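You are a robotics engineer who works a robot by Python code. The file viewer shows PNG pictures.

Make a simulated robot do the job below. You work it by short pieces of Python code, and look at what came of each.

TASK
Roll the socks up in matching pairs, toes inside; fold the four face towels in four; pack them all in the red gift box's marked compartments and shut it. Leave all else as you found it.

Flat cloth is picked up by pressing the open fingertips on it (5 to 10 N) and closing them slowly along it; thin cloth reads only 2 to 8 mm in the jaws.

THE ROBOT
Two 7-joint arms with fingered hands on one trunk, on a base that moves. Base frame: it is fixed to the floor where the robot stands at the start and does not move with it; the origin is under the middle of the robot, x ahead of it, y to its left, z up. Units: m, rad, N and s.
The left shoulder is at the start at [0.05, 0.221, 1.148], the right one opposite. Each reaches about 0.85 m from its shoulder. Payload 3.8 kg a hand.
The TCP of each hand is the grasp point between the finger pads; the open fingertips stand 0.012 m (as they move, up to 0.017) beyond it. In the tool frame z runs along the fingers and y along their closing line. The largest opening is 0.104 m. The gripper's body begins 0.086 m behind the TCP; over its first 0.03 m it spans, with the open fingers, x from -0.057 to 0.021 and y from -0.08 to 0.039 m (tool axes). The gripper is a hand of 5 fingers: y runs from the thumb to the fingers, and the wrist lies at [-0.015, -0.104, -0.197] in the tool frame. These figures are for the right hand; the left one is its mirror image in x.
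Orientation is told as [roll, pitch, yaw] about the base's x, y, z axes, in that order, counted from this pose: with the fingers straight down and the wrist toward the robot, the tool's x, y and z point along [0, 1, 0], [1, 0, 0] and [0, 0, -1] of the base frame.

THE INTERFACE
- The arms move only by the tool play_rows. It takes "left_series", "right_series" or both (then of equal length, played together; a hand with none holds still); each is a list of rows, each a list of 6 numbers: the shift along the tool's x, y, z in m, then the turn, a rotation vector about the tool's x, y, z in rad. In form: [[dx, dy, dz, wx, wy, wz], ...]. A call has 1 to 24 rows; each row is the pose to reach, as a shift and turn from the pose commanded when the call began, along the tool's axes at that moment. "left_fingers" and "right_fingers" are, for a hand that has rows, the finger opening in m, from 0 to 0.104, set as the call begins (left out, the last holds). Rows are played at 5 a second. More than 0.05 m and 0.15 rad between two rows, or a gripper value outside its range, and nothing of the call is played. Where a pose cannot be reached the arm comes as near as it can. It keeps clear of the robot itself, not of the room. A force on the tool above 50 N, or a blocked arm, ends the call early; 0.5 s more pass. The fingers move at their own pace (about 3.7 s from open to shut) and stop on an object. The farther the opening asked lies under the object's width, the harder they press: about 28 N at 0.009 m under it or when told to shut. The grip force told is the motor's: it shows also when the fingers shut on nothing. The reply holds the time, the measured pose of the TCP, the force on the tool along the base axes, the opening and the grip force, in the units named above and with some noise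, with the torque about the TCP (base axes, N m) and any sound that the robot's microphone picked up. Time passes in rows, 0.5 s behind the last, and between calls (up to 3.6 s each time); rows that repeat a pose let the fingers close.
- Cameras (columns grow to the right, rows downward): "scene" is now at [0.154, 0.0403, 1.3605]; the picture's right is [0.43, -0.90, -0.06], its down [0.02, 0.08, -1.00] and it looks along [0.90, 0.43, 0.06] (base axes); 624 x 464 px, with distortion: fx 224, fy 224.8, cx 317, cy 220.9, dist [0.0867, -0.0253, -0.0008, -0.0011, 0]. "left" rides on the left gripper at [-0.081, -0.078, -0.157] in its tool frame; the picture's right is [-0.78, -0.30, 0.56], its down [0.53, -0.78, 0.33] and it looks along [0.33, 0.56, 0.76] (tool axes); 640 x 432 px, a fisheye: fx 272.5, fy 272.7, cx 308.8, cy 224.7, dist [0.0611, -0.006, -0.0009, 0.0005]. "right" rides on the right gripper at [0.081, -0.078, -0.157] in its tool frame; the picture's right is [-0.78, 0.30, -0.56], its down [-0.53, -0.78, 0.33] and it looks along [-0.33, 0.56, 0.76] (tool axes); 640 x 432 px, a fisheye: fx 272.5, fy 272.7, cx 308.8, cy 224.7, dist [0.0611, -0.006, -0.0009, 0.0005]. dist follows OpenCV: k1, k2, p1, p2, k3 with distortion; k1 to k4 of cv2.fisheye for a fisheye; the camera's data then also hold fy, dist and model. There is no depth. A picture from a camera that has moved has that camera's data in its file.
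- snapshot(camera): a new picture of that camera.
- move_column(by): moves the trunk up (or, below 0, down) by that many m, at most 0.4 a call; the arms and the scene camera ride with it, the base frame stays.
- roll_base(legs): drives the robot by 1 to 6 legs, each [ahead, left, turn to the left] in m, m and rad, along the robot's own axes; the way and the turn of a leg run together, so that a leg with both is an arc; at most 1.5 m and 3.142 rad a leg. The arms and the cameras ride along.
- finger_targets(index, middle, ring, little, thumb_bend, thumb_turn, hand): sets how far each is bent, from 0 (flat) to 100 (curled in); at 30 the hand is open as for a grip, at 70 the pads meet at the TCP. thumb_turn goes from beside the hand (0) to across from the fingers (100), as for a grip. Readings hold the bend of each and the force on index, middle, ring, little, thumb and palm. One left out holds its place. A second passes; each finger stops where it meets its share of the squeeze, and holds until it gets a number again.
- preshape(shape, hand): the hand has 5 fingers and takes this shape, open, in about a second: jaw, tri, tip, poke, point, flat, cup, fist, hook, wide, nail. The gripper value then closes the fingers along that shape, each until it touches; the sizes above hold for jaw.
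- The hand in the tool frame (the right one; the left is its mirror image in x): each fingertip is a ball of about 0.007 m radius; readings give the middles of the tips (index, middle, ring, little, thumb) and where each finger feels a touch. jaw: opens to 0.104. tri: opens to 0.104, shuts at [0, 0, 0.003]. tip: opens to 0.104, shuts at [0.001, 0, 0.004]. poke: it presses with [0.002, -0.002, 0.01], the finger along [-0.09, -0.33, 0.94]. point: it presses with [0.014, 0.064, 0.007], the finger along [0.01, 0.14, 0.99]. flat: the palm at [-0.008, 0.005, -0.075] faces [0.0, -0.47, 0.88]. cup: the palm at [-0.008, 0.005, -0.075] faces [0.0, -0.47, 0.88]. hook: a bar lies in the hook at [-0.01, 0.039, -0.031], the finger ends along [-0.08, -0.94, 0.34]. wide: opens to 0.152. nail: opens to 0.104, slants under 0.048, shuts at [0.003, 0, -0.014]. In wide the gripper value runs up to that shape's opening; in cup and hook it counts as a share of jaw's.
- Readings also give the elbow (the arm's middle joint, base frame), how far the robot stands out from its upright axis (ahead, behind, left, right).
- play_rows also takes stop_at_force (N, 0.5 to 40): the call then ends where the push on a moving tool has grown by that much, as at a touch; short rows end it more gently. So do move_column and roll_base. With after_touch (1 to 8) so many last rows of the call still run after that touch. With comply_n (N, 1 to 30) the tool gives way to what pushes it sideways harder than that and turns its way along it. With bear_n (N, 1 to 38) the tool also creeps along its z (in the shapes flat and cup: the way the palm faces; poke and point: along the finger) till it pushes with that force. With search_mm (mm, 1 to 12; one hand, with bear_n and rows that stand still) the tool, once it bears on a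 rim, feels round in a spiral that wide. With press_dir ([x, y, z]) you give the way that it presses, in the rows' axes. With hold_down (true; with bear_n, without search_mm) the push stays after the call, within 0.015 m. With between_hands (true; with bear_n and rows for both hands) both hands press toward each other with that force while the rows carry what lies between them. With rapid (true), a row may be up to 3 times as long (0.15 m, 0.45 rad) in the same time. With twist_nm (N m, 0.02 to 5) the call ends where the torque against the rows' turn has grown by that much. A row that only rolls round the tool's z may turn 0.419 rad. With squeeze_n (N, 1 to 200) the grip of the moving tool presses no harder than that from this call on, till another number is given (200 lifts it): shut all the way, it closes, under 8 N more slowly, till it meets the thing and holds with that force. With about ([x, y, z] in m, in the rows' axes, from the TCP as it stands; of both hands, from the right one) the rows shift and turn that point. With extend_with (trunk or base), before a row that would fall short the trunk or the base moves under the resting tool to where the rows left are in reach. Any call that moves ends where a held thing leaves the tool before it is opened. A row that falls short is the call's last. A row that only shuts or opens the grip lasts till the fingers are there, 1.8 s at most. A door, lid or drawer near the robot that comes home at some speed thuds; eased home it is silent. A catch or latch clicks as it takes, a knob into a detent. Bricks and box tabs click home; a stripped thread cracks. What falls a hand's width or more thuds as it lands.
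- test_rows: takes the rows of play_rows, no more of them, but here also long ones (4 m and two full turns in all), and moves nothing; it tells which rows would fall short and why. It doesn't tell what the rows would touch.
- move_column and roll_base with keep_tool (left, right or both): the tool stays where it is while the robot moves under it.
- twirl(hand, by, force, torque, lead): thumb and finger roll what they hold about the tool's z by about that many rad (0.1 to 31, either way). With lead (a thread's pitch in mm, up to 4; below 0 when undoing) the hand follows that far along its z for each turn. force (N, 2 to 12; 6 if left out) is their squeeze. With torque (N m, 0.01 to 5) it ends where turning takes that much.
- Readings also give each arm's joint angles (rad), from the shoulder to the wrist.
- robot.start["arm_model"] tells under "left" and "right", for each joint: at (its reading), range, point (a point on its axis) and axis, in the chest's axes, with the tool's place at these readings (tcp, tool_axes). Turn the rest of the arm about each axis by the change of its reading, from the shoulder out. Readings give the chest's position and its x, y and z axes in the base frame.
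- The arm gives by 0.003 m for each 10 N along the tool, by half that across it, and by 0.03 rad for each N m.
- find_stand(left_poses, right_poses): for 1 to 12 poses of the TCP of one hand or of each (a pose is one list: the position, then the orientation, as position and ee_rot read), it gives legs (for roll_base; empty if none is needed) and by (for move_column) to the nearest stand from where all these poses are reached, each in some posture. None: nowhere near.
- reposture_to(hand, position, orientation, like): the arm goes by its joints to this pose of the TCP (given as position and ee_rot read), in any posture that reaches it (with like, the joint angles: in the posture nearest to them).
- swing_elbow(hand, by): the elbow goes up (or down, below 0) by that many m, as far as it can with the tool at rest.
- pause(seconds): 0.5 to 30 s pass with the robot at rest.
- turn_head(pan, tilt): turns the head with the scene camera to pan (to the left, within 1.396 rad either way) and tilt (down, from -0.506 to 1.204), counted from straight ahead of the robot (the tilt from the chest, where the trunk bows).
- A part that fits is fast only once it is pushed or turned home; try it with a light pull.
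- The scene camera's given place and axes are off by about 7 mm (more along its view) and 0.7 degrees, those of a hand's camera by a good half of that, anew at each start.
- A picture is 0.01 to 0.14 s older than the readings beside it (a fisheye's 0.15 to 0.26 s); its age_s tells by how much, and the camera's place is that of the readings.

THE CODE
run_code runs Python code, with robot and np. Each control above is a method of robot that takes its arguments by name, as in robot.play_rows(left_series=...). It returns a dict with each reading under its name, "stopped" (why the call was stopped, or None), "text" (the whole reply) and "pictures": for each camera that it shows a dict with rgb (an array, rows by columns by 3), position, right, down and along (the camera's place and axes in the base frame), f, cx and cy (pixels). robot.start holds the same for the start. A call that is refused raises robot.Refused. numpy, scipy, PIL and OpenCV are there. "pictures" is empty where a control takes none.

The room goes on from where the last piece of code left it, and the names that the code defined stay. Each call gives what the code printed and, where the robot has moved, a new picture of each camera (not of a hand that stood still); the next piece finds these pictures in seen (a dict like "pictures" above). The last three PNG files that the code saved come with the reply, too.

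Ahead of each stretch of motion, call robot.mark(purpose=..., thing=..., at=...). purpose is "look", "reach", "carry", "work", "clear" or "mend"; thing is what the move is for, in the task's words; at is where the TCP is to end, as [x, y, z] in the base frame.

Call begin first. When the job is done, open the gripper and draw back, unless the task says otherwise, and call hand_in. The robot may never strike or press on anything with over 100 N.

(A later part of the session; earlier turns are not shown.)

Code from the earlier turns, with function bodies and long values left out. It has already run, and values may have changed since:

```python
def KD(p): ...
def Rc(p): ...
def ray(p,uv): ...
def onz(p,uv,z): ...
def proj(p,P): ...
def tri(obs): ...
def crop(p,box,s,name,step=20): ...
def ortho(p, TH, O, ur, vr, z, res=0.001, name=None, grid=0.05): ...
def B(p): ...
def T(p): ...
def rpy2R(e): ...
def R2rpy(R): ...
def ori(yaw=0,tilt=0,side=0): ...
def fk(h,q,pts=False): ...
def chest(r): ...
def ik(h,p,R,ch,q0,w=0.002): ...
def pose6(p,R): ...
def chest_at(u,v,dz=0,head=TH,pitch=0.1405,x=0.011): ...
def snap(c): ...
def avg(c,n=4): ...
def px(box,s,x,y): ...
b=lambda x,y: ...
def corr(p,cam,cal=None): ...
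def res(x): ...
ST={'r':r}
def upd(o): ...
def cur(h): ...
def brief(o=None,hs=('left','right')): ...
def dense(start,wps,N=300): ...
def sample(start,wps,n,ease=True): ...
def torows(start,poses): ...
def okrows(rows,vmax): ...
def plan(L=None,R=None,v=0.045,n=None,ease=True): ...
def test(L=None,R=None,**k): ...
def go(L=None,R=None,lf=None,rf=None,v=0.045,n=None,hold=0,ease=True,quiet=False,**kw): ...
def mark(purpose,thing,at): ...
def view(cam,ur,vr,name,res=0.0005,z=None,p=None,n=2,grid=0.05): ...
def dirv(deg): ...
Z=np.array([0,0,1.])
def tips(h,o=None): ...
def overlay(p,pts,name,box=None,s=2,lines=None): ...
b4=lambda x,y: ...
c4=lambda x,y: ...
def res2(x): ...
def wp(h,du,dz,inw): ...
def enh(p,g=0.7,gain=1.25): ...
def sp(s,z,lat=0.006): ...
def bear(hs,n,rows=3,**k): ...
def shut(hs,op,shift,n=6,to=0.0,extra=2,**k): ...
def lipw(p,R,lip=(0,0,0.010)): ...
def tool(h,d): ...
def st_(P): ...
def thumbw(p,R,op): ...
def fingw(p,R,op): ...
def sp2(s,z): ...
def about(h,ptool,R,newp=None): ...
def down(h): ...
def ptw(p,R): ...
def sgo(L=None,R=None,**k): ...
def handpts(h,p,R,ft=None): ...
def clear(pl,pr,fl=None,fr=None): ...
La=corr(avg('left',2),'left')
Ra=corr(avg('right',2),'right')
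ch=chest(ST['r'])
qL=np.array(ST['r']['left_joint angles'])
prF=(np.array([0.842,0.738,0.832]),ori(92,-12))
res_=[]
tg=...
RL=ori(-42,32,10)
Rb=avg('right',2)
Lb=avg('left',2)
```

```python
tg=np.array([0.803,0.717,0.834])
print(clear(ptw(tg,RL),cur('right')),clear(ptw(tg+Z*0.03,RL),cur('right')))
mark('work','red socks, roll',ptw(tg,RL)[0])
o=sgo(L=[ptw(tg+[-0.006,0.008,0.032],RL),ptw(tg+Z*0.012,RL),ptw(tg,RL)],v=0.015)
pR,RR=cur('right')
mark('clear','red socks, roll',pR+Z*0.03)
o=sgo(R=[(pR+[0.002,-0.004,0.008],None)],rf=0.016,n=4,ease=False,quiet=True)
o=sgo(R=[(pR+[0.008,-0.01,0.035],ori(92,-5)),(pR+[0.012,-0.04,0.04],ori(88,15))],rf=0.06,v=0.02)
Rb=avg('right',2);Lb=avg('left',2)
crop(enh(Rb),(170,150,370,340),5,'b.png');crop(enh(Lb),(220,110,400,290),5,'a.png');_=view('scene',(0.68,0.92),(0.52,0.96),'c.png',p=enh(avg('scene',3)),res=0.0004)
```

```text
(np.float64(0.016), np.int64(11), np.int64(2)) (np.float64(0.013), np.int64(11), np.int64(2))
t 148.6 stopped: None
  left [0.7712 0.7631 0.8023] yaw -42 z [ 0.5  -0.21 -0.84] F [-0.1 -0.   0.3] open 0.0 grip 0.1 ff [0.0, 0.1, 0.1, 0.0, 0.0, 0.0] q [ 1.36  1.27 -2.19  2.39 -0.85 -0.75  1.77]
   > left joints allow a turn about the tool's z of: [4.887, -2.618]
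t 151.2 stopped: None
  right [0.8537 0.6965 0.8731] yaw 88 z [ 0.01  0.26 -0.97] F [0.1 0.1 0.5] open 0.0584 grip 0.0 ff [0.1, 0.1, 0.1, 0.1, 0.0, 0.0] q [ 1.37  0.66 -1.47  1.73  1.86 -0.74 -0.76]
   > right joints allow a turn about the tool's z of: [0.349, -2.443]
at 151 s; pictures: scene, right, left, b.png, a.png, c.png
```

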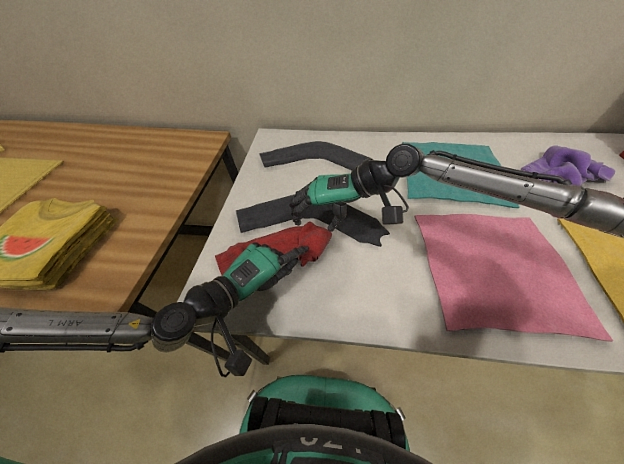

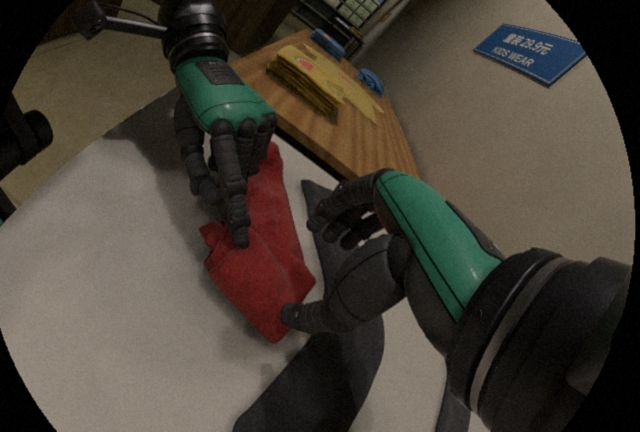

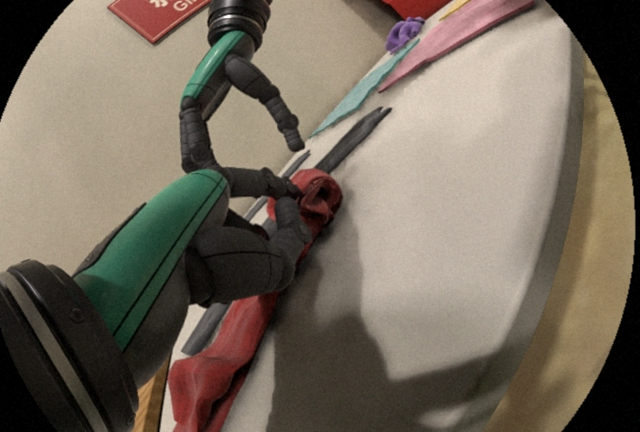

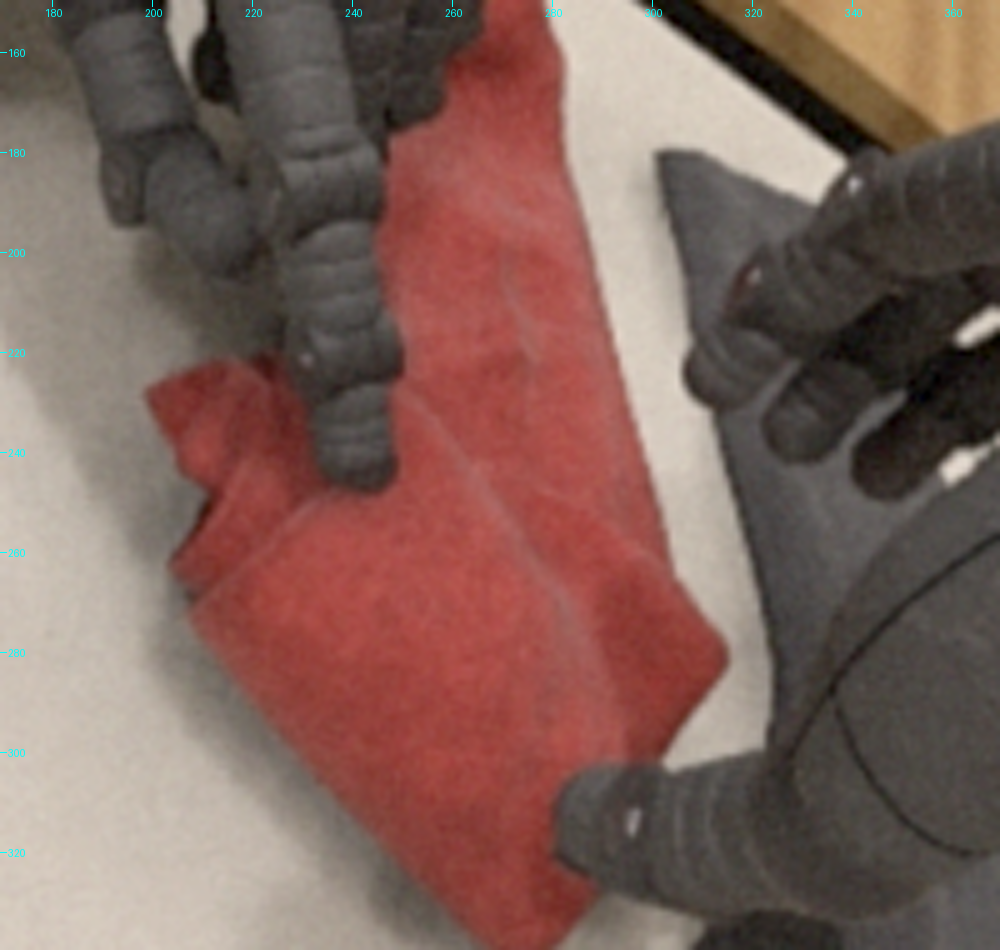

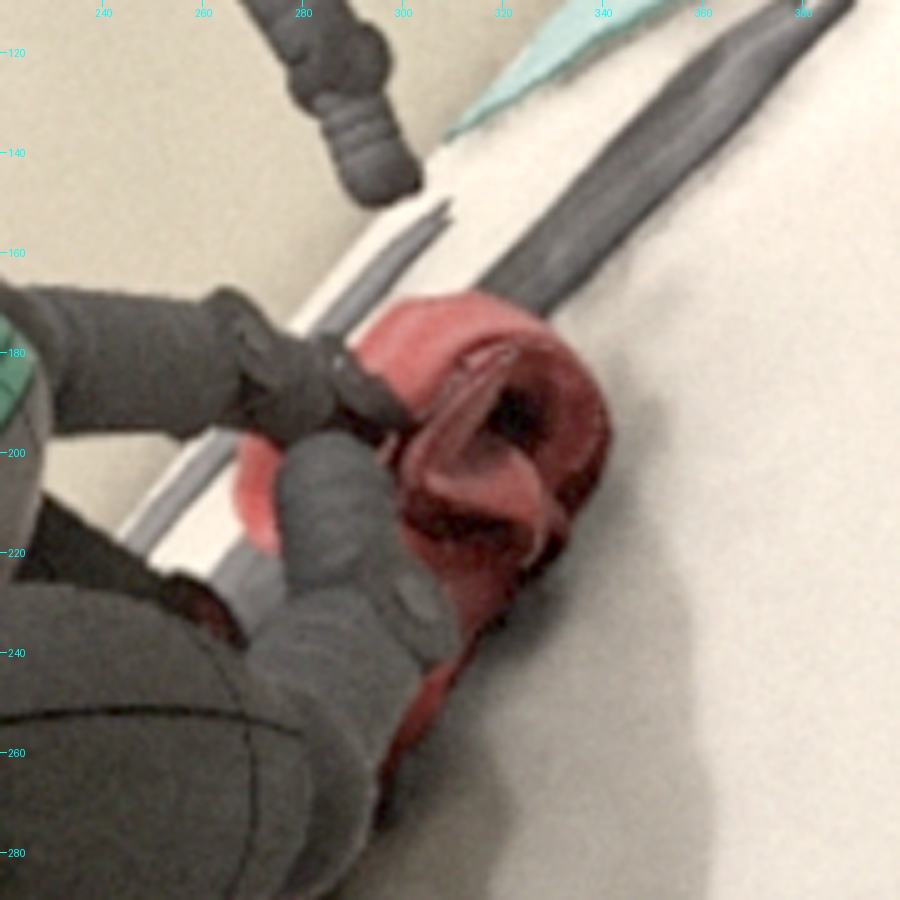

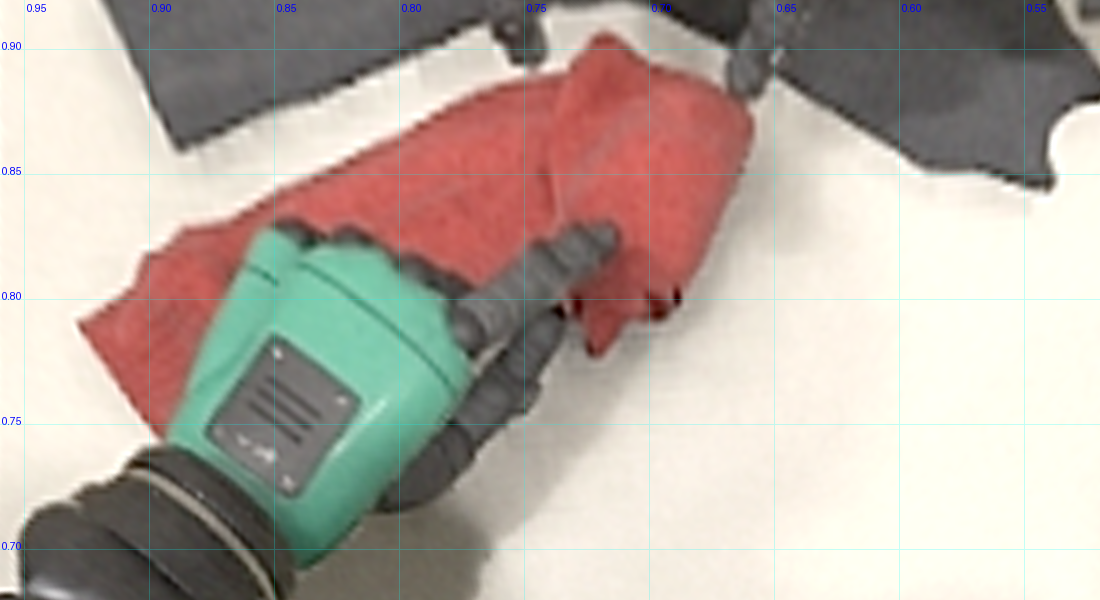

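```python
def scoop(rear,yaw,op=0.055,depth=0.014,tilt=40,zt=0.8092,sq=12,pre=None):
    D=dirv(yaw);Rk=ori(yaw,tilt);rear=np.array([rear[0],rear[1],0.])
    mark('reach',THING,thumbw(rear+D*depth+Z*zt,Rk,0.006)[0])
    o=sgo(R=(pre or [])+[thumbw(rear-D*0.026+Z*(zt+0.022),Rk,op),thumbw(rear-D*0.019+Z*(zt+0.005),Rk,op)],rf=op,v=0.03,quiet=True)
    o=go(R=[thumbw(rear-D*0.015+Z*(zt-0.008),Rk,op)],v=0.004,ease=False,stop_at_force=2.0,quiet=True)
    return o
def scoop2(rear,yaw,op=0.055,depth=0.014,tilt=40,sq=12):
    D=dirv(yaw);Rk=ori(yaw,tilt);rear=np.array([rear[0],rear[1],0.]);zt=tips('right')[4][2]
    mark('work',THING,thumbw(rear+D*depth+Z*zt,Rk,0.006)[0])
    m=int(np.ceil(op/0.028/0.2))
    return go(R=[thumbw(rear+D*depth+Z*(zt-0.0005),Rk,0.006)],rf=0.0,n=m-1,hold=3,ease=False,squeeze_n=sq)
THING='red socks, roll'
rear=(0.832,0.673)
print(clear(cur('left'),thumbw([0.835,0.686,0.81],ori(74,40),0.006)))
o=scoop(rear,74);print(tips('right'))
crop(enh(avg('right',2)),(190,150,370,340),5,'b.png');crop(enh(avg('left',2)),(240,110,400,270),5,'a.png')
```

```text
(np.float64(0.018), np.int64(3), np.int64(3))
t 154.2 stopped: stopped in row 3 (right hand): the force on the tool changed by as much as was asked; the commanded pose now lies on the row's line, as far along as the tool got
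  right [0.8339 0.6793 0.8352] yaw 74 z [ 0.18  0.62 -0.77] F [-0.   0.1  0.2] open 0.0544 grip 0.0 ff [0.0, 0.0, 0.0, 0.0, 0.2, 0.0] q [ 0.78  0.83 -1.15  1.86  2.19 -0.37 -1.34]
   > right joints allow a turn about the tool's z of: [1.047, -2.967]
   > stopped in row 3 (right hand): the force on the tool changed by as much as was asked; the commanded pose now lies on the row's line, as far along as the tool got
[[0.8356 0.7084 0.8534]
 [0.8534 0.7048 0.8548]
 [0.8668 0.6984 0.8571]
 [0.8808 0.6876 0.8688]
 [0.8271 0.6555 0.8102]]
at 154 s; pictures: scene, right, b.png, a.png
```

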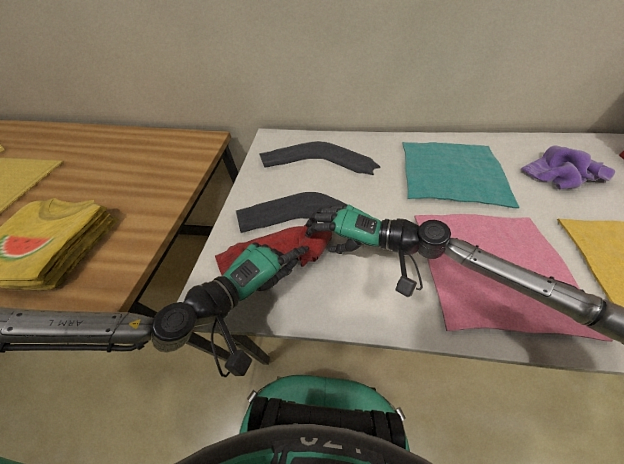

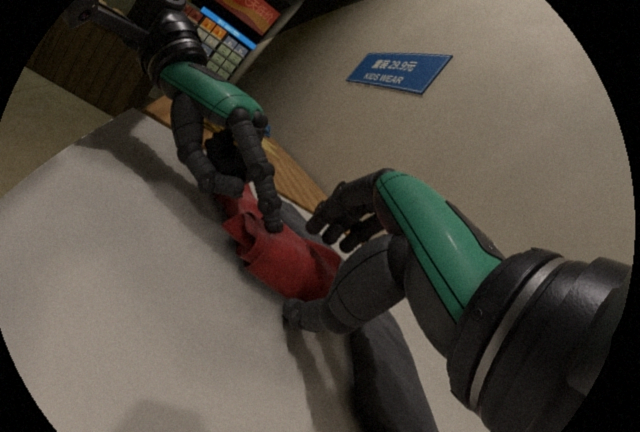

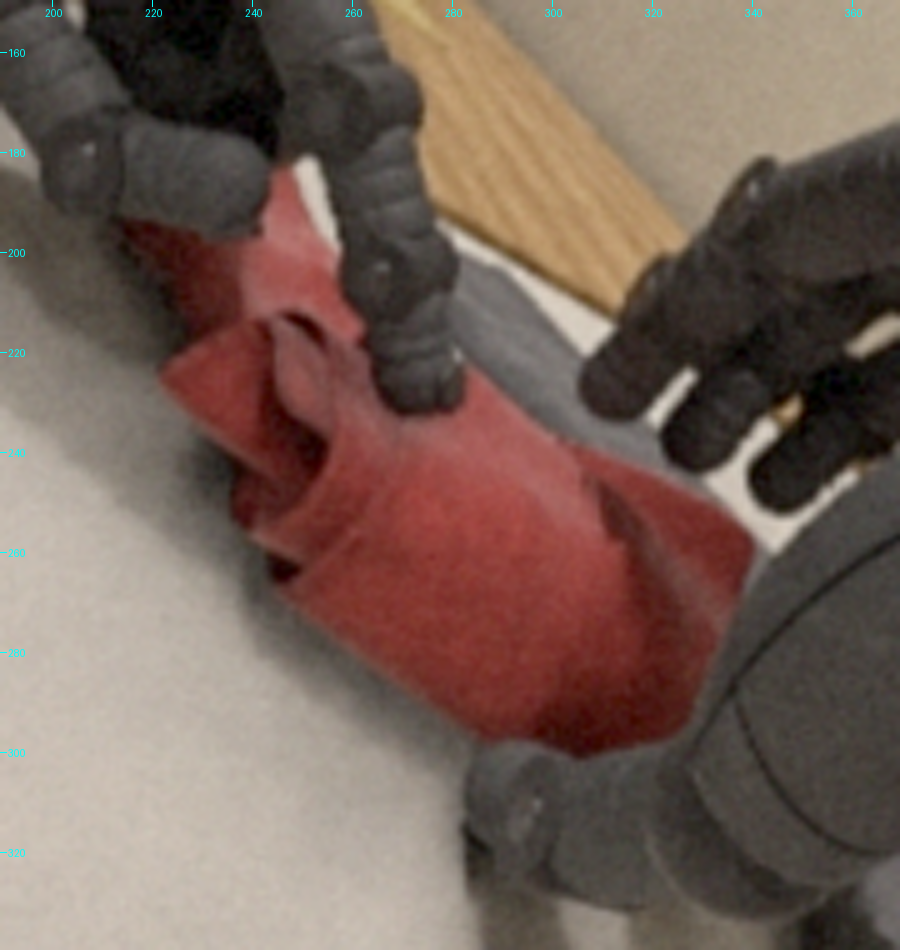

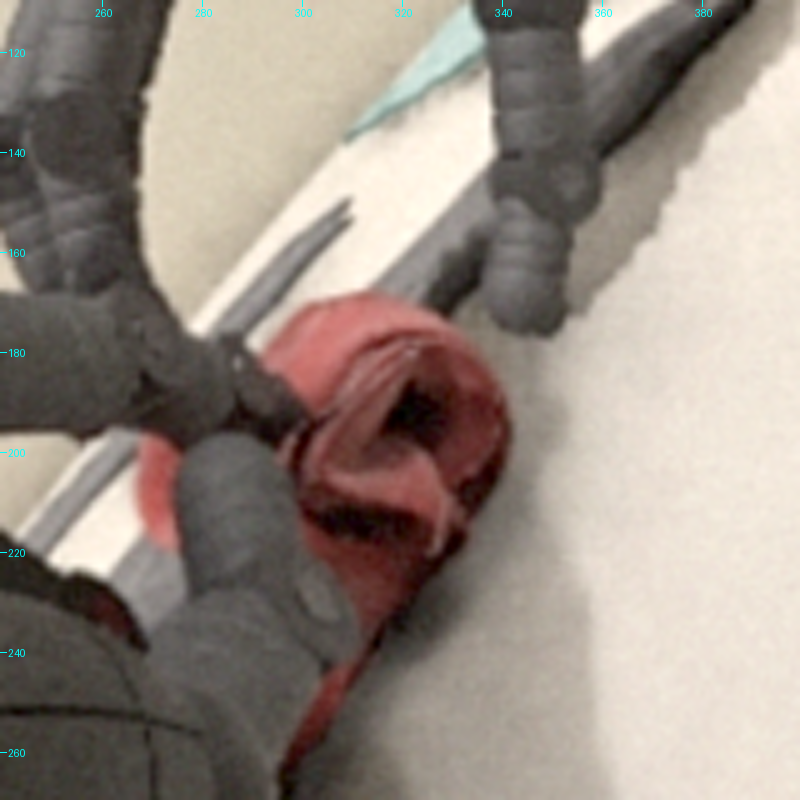

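```python
o=scoop2(rear,74,depth=0.018);print(tips('right'))
pa=snap('right')
RL2=ori(-45,28,5)
WL=[ptw(tg+[-0.006,0.01,0.03],RL),ptw([0.745,0.83,0.872],RL2)]
WR=[(np.array([0.84,0.702,0.843]),ori(78,22)),(np.array([0.838,0.735,0.862]),ori(88,0)),(np.array([0.831,0.775,0.858]),ori(98,-20)),(np.array([0.822,0.798,0.84]),ori(106,-28))]
print([clear(WL[-1],w) for w in WR])
mark('clear',THING,WL[-1][0])
o=sgo(L=WL,v=0.03)
_=test(R=WR)
crop(enh(pa),(190,150,370,340),5,'c.png');crop(enh(avg('right',2)),(190,150,370,340),5,'b.png')
```

```text
t 157.0 stopped: None
  right [0.8386 0.6953 0.8209] yaw 74 z [ 0.18  0.62 -0.76] F [-0.1 -0.7  5.4] open 0.002 grip 12.4 ff [0.0, 0.0, 0.0, 0.0, 0.9, 0.0] q [ 0.77  0.76 -1.15  1.8   2.17 -0.37 -1.36]
   > right_touch: [-, -, -, -, [0.0038, -0.0162, 0.0113]]
   > right joints allow a turn about the tool's z of: [1.047, -2.967]
[[0.836  0.7067 0.8232]
 [0.8509 0.6997 0.8206]
 [0.8651 0.6875 0.821 ]
 [0.8779 0.6778 0.8315]
 [0.8367 0.6876 0.8102]]
[(np.float64(0.123), np.int64(3), np.int64(2)), (np.float64(0.088), np.int64(3), np.int64(2)), (np.float64(0.052), np.int64(3), np.int64(2)), (np.float64(0.034), np.int64(3), np.int64(2))]
t 159.8 stopped: None
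  left [0.7148 0.8799 0.842 ] yaw -45 z [ 0.39 -0.27 -0.88] F [ 0.1  0.1 -0.3] open 0.0 grip 0.0 ff [0.0, 0.0, 0.0, 0.1, 0.0, 0.0] q [ 1.17  1.93 -1.9   2.47 -2.1  -0.21  2.98]
   > left joints allow a turn about the tool's z of: [0.0, 0.0]
12 rows: every row is in reach
right fingertips at the last pose, as now bent (base frame): [[0.236, 1.118, 0.829], [0.249, 1.13, 0.831], [0.263, 1.14, 0.837], [0.267, 1.157, 0.848], [0.254, 1.112, 0.841]]
at 160 s; pictures: scene, right, left, c.png, b.png
```

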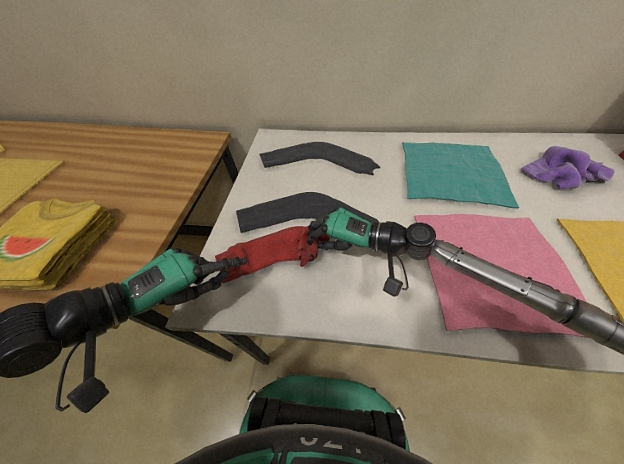

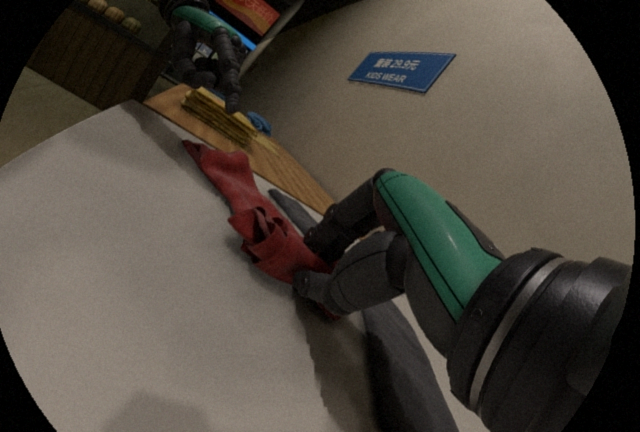

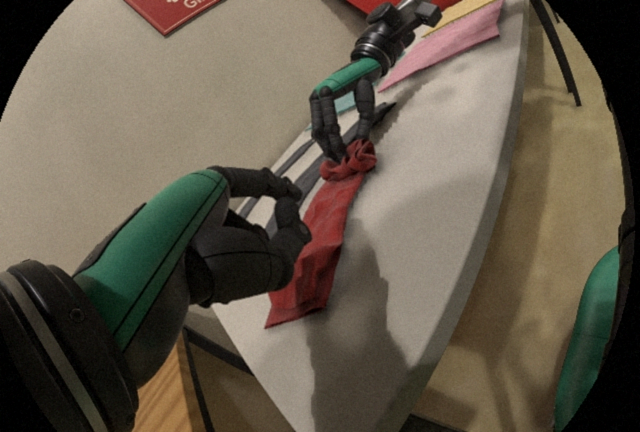

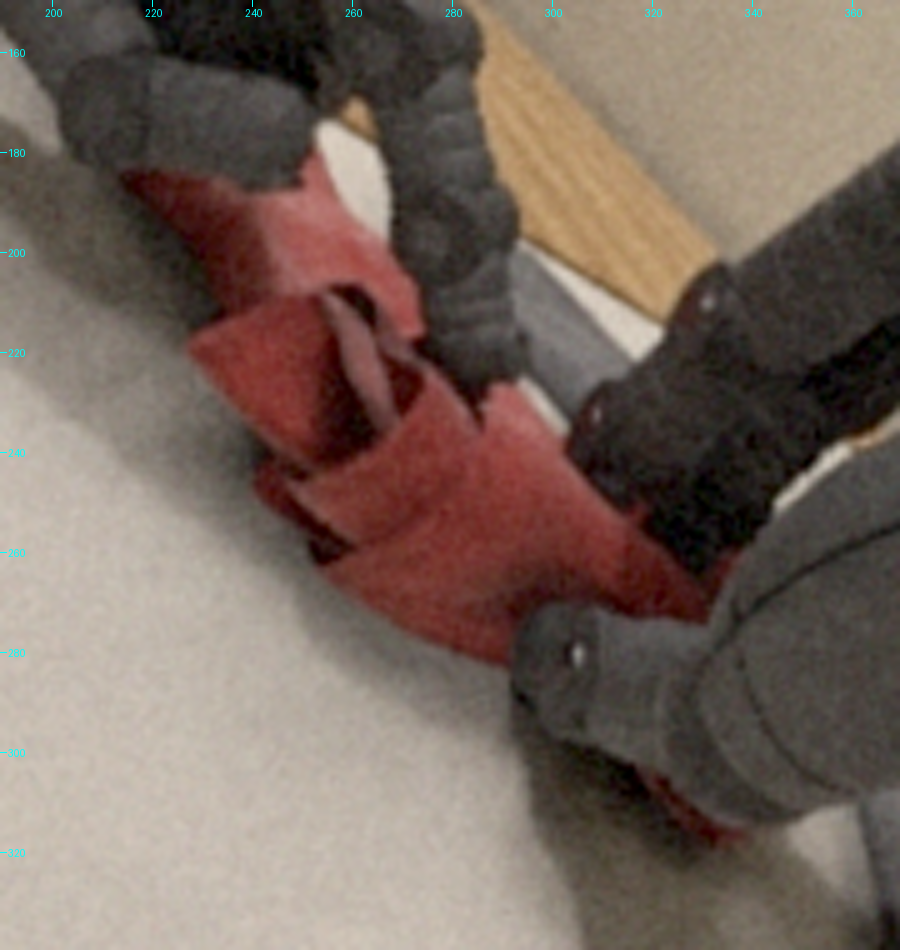

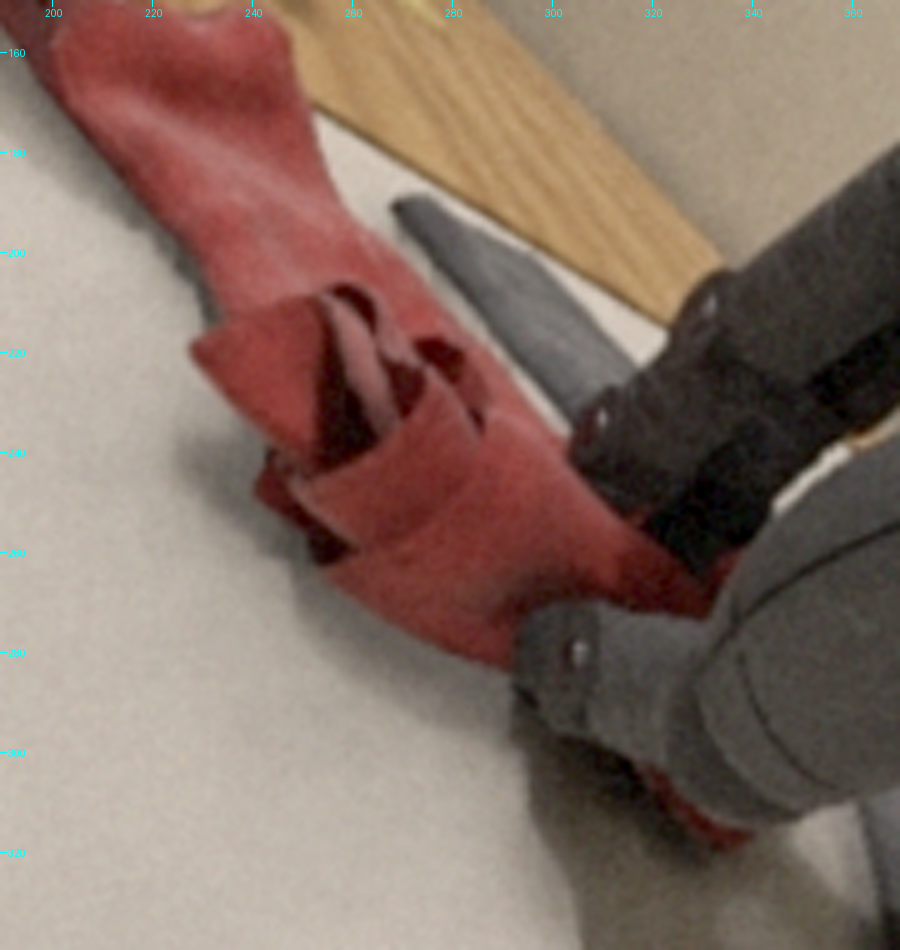

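```python
mark('work',THING,WR[-1][0])
o=sgo(R=WR,v=0.02)
crop(enh(avg('right',2)),(170,150,370,350),5,'b.png');crop(enh(avg('left',2)),(240,110,420,300),5,'a.png');_=view('scene',(0.68,0.92),(0.60,0.98),'c.png',p=enh(avg('scene',3)),res=0.0004)
```

```text
t 162.7 stopped: None
  right [0.8219 0.798  0.838 ] yaw 106 z [ 0.12 -0.45 -0.88] F [0.6 0.4 0.4] open 0.0 grip 11.9 ff [0.0, 0.0, 0.0, 0.1, 0.1, 0.1] q [ 1.66 -0.14 -1.77  1.18  1.68 -1.24 -0.56]
   > right joints allow a turn about the tool's z of: [1.92, -0.524]
at 163 s; pictures: scene, right, b.png, a.png, c.png
```

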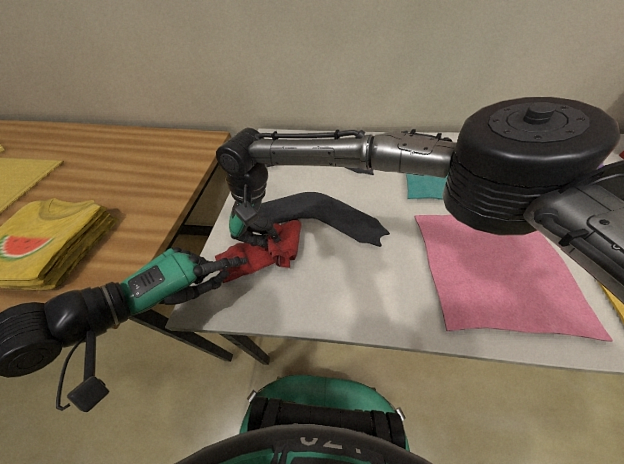

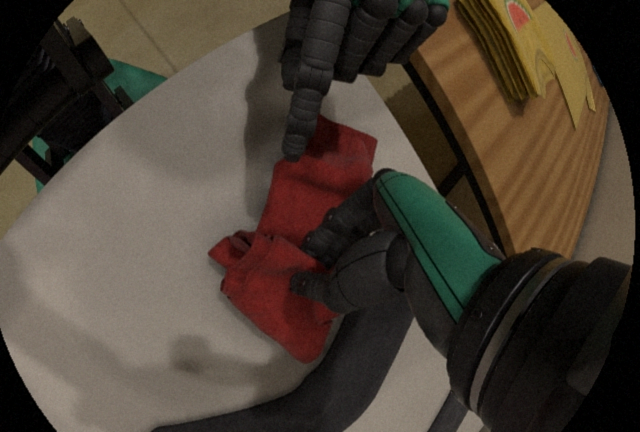

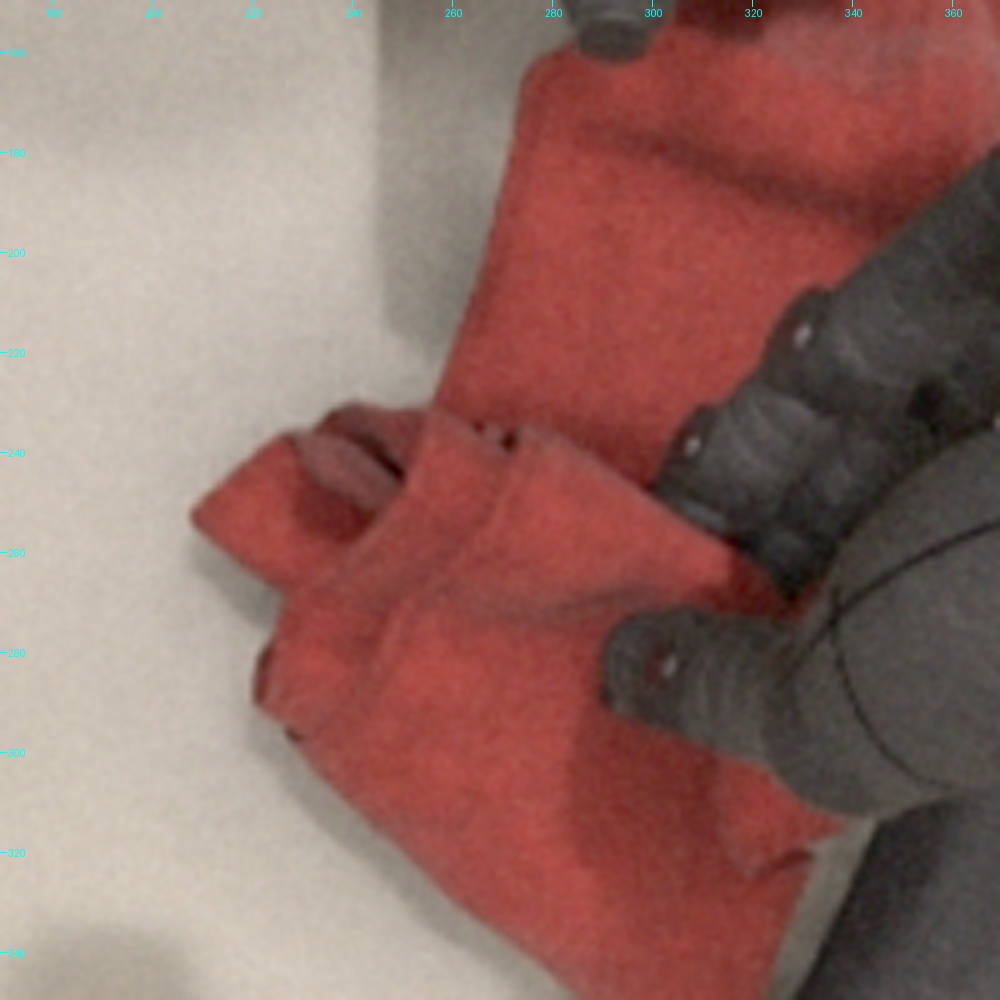

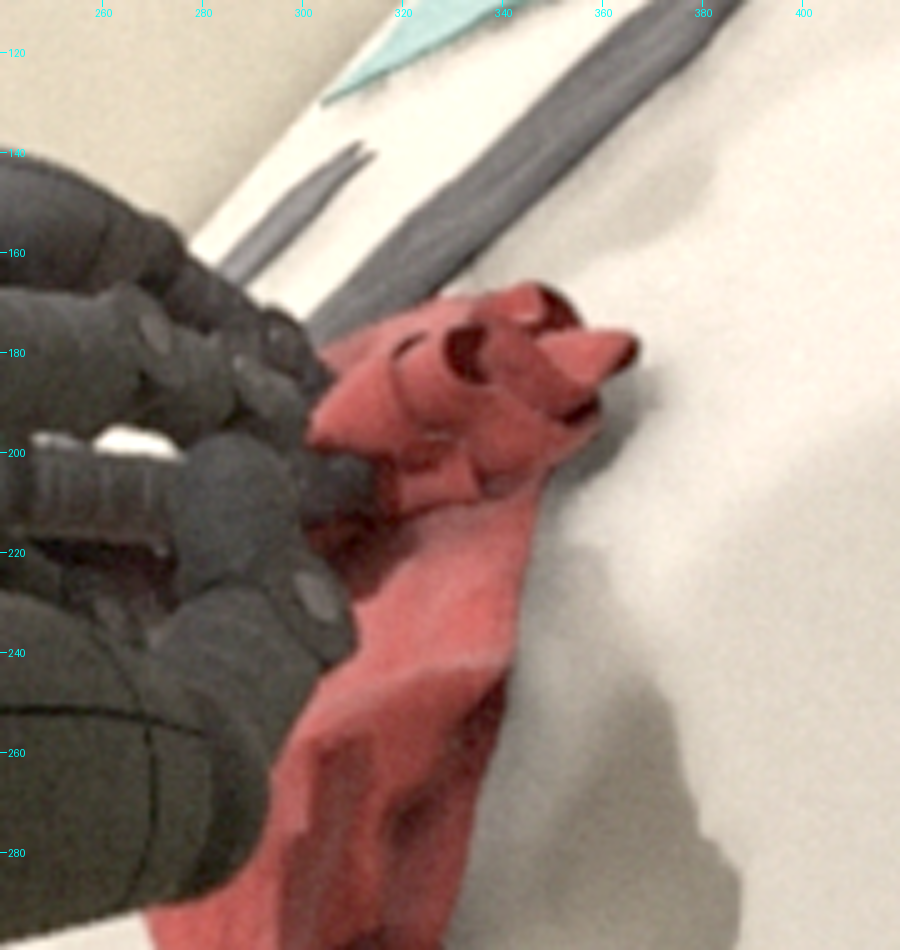

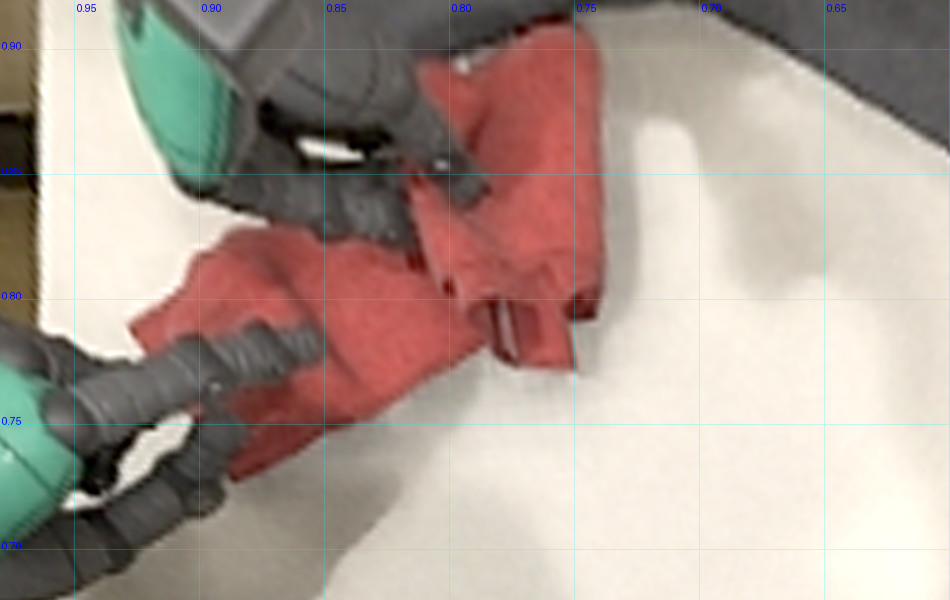

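```python
mark('work',THING,[0.811,0.802,0.832])
o=sgo(R=[(np.array([0.811,0.802,0.832]),ori(114,-24))],v=0.01,quiet=True)
mark('clear',THING,[0.83,0.77,0.875])
o=sgo(R=[(tool('right',[0,-0.008,-0.002]),None)],rf=0.022,n=4,ease=False,quiet=True)
o=sgo(R=[(tool('right',[0,0.002,-0.03]),None),(np.array([0.815,0.80,0.882]),ori(110,-5)),(np.array([0.825,0.765,0.878]),ori(104,18))],rf=0.04,v=0.025)
crop(enh(avg('right',2)),(170,150,370,350),5,'b.png');crop(enh(avg('left',2)),(240,110,420,300),5,'a.png');_=view('scene',(0.68,0.92),(0.60,0.98),'c.png',p=enh(avg('scene',3)),res=0.0004)
```

```text
t 167.7 stopped: None
  right [0.8252 0.7648 0.8779] yaw 104 z [-0.08  0.3  -0.95] F [-0.1 -0.1  0.1] open 0.0376 grip 0.0 ff [0.0, 0.0, 0.0, 0.0, 0.1, 0.1] q [ 1.22  0.4  -1.28  1.55  1.86 -0.98 -0.97]
   > right joints allow a turn about the tool's z of: [3.491, -2.269]
at 168 s; pictures: scene, right, b.png, a.png, c.png
```

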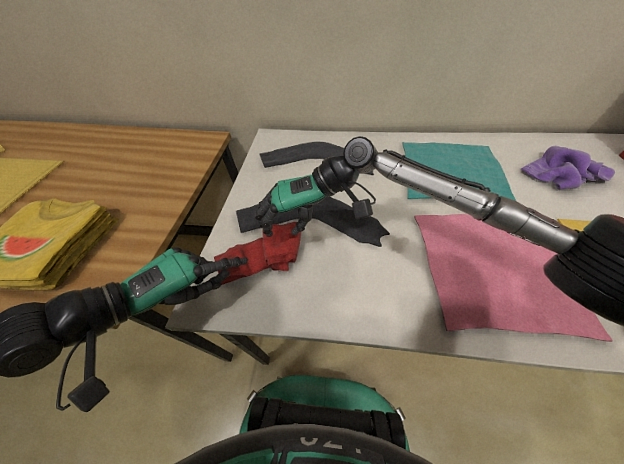

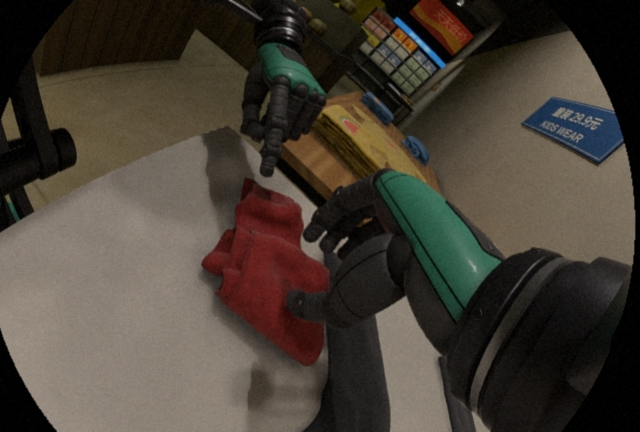

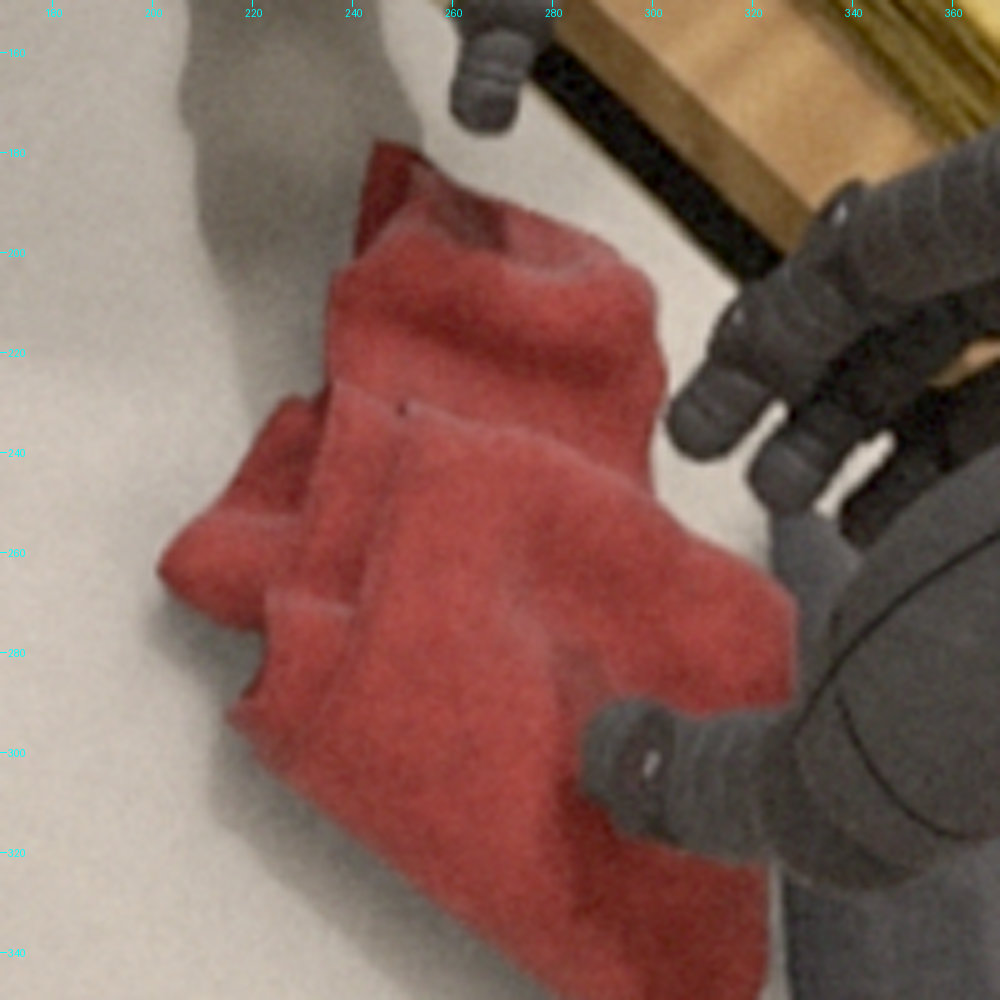

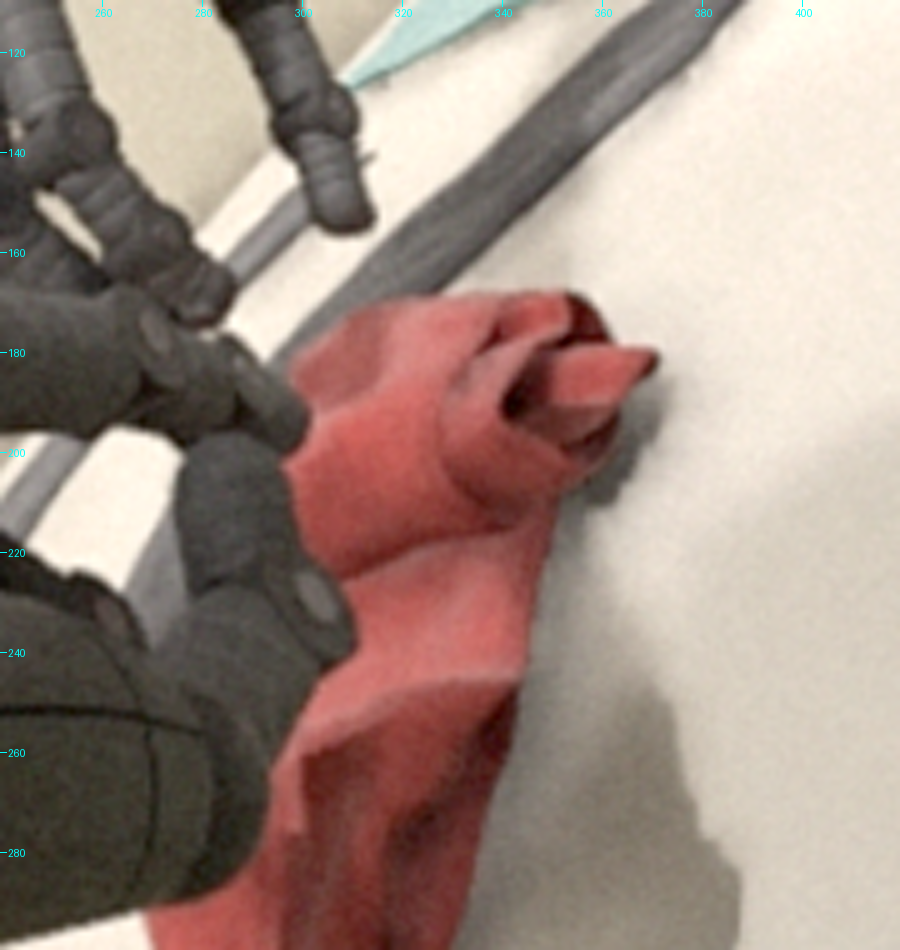

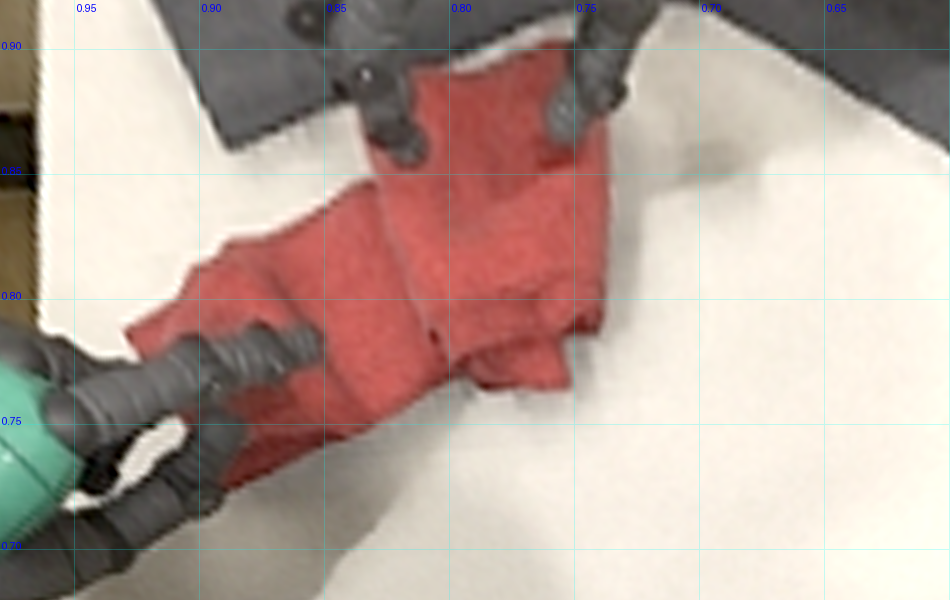

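```python
def repose(h,p,R,q0=None,zmin=0.83):
    ch=chest(ST['r']);qn=np.array(ST['r'][h+'_joint angles'])
    q,e=ik(h,B(p),R,ch,np.array([1.5,0.9,-1.45,1.7,1.6,-0.9,-0.4]) if q0 is None else q0)
    lows=[];cl=[];o_='left' if h=='right' else 'right'
    for t in np.linspace(0,1,13):
        a,b=fk(h,qn+(q-qn)*t);pp=(T(ch[1]@a+ch[0]),ch[1]@b);A,r_=handpts(h,*pp);lows.append(round((A[:,2]-r_).min(),3))
        cl.append(float(clear(pp,cur(o_))[0] if h=='left' else clear(cur(o_),pp)[0]))
    print('ik',round(e,4),q.round(2),'low',min(lows),'clear',min(cl))
    if e>0.003 or min(lows)<zmin or min(cl)<0.015: raise RuntimeError('path not clear')
    o=upd(robot.reposture_to(hand=h,position=list(map(float,B(p))),orientation=list(map(float,R2rpy(R))),like=list(map(float,q))));brief(o,[h]);return o
mark('clear',THING,[0.98,0.93,0.98])
o=repose('left',np.array([0.98,0.93,0.98]),ori(-66))
o=upd(robot.preshape(shape='flat',hand='right'));brief(o,['right']);print(o['right_fingertips'],o['right_bend'])
```

```text
ik 0.0 [ 1.58  0.99 -1.28  1.3   1.94 -1.3  -0.88] low 0.861 clear 0.049
t 173.3 stopped: None
  left [0.9803 0.9302 0.9801] yaw -66 z [-0.  0. -1.] F [-0.1  0.3 -0.1] open 0.0 grip 0.2 ff [0.0, 0.1, 0.0, 0.1, 0.0, 0.0] q [ 1.52  0.98 -1.19  1.3   1.89 -1.32 -0.87]
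t 174.2 stopped: None
  right [0.8253 0.765  0.878 ] yaw 104 z [-0.08  0.3  -0.95] F [0.  0.2 0.2] open 0.096 grip 0.1 ff [0.0, 0.0, 0.1, 0.0, 0.0, 0.0] q [ 1.22  0.4  -1.28  1.55  1.86 -0.99 -0.96]
[[0.0114, 0.0932, -0.0212], [-0.0097, 0.0986, -0.0117], [-0.0321, 0.0944, -0.0196], [-0.0542, 0.0692, -0.0287], [0.0468, 0.0528, -0.0465]] [3.0, 6.0, 4.0, 12.0, 33.0, 9.0]
at 174 s; pictures: scene, right, left
```

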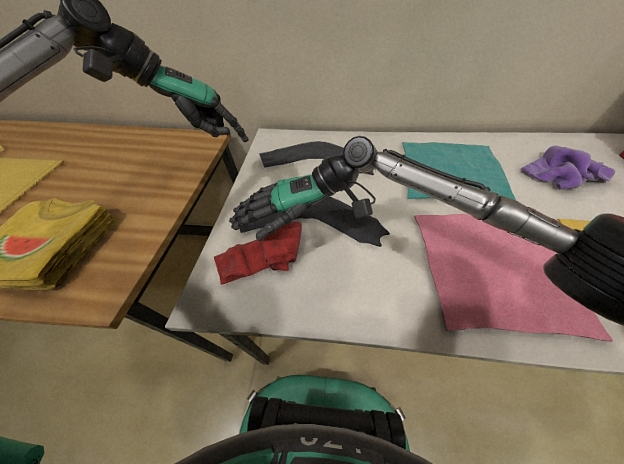

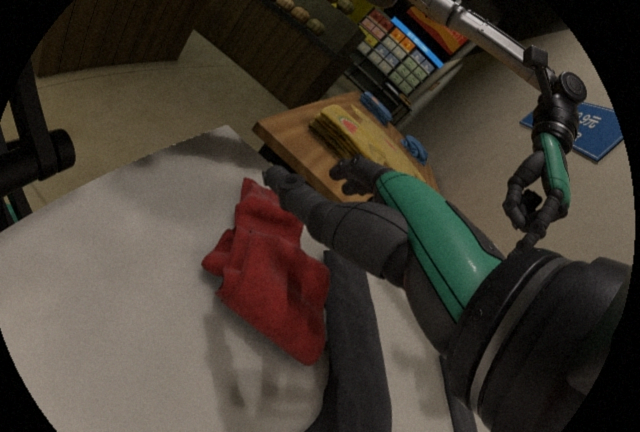

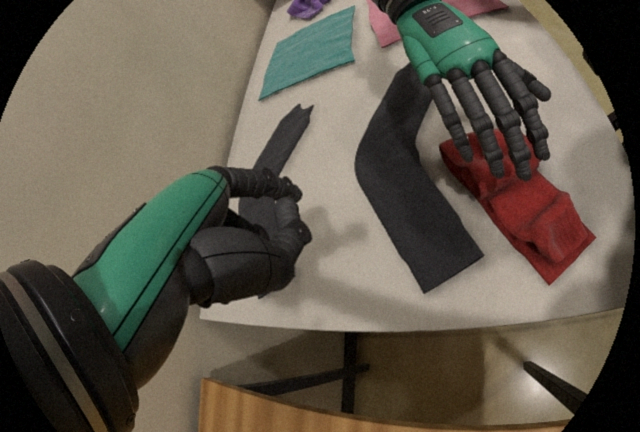

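```python
PALM=np.array([-0.008,0.005,-0.075])
def palmw(p,yaw,tilt=30,h='right'):
    R=ori(yaw,tilt);return (np.array(p)-T(R@(PALM*[1 if h=='right' else -1,1,1])),R)
c0=np.array([0.822,0.782,0]);D=dirv(106)
p0=c0-D*0.09
W0=[palmw(p0+Z*0.868-D*0.005,106),palmw(p0+Z*0.834,106)]
W1=[palmw(p0+D*0.10+Z*0.834,110)]
W2=[palmw(p0+D*0.10+dirv(116)*0.14+Z*0.834,118)]
_=test(R=W0+W1+W2)
for w in W0+W1+W2:
    A,a=handpts('right',*w);print((A[:,2]-a).min().round(3),A[(A[:,2]-a).argmin()].round(3),clear(cur('left'),w))
mark('reach',THING,W0[-1][0])
o=sgo(R=W0,v=0.025);print(tips('right'))
pa=snap('left')
mark('work',THING,W1[-1][0])
o=sgo(R=W1,v=0.012)
crop(enh(pa),(380,40,620,300),3,'c.png');crop(enh(avg('right',2)),(150,100,400,350),4,'b.png');crop(enh(avg('left',2)),(380,40,620,300),3,'a.png')
```

```text
12 rows: every row is in reach
right fingertips at the last pose, as now bent (base frame): [[0.025, 1.214, 0.832], [0.027, 1.238, 0.826], [0.045, 1.253, 0.831], [0.079, 1.26, 0.827], [0.05, 1.162, 0.833]]
0.848 [0.82  0.667 0.866] (np.float64(0.158), np.int64(3), np.int64(11))
0.814 [0.818 0.672 0.832] (np.float64(0.173), np.int64(3), np.int64(11))
0.814 [0.792 0.766 0.832] (np.float64(0.168), np.int64(3), np.int64(11))
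0.814 [0.735 0.889 0.832] (np.float64(0.153), np.int64(3), np.int64(0))
t 176.3 stopped: None
  right [0.8307 0.7245 0.7666] yaw 106 z [-0.14  0.48 -0.87] F [ 0.2 -0.1  0.5] open 0.0 grip 0.0 ff [0.1, 0.0, 0.0, 0.0, 0.0, 0.0] q [ 0.94  0.39 -1.16  1.25  2.09 -1.07 -1.55]
   > right joints allow a turn about the tool's z of: [0.698, -1.745]
[[0.7996 0.7888 0.8366]
 [0.8168 0.8062 0.8367]
 [0.8422 0.8024 0.8365]
 [0.8703 0.7854 0.8351]
 [0.7847 0.7374 0.836 ]]
t 178.8 stopped: None
  right [0.8007 0.8208 0.7657] yaw 109 z [-0.17  0.47 -0.87] F [-0.1 -0.2  0.7] open 0.0 grip 0.1 ff [0.0, 0.0, 0.0, 0.0, 0.0, 0.1] q [ 0.96  0.17 -1.23  1.15  2.02 -1.   -1.49]
   > right joints allow a turn about the tool's z of: [0.698, -1.047]
at 179 s; pictures: scene, right, c.png, b.png, a.png
```

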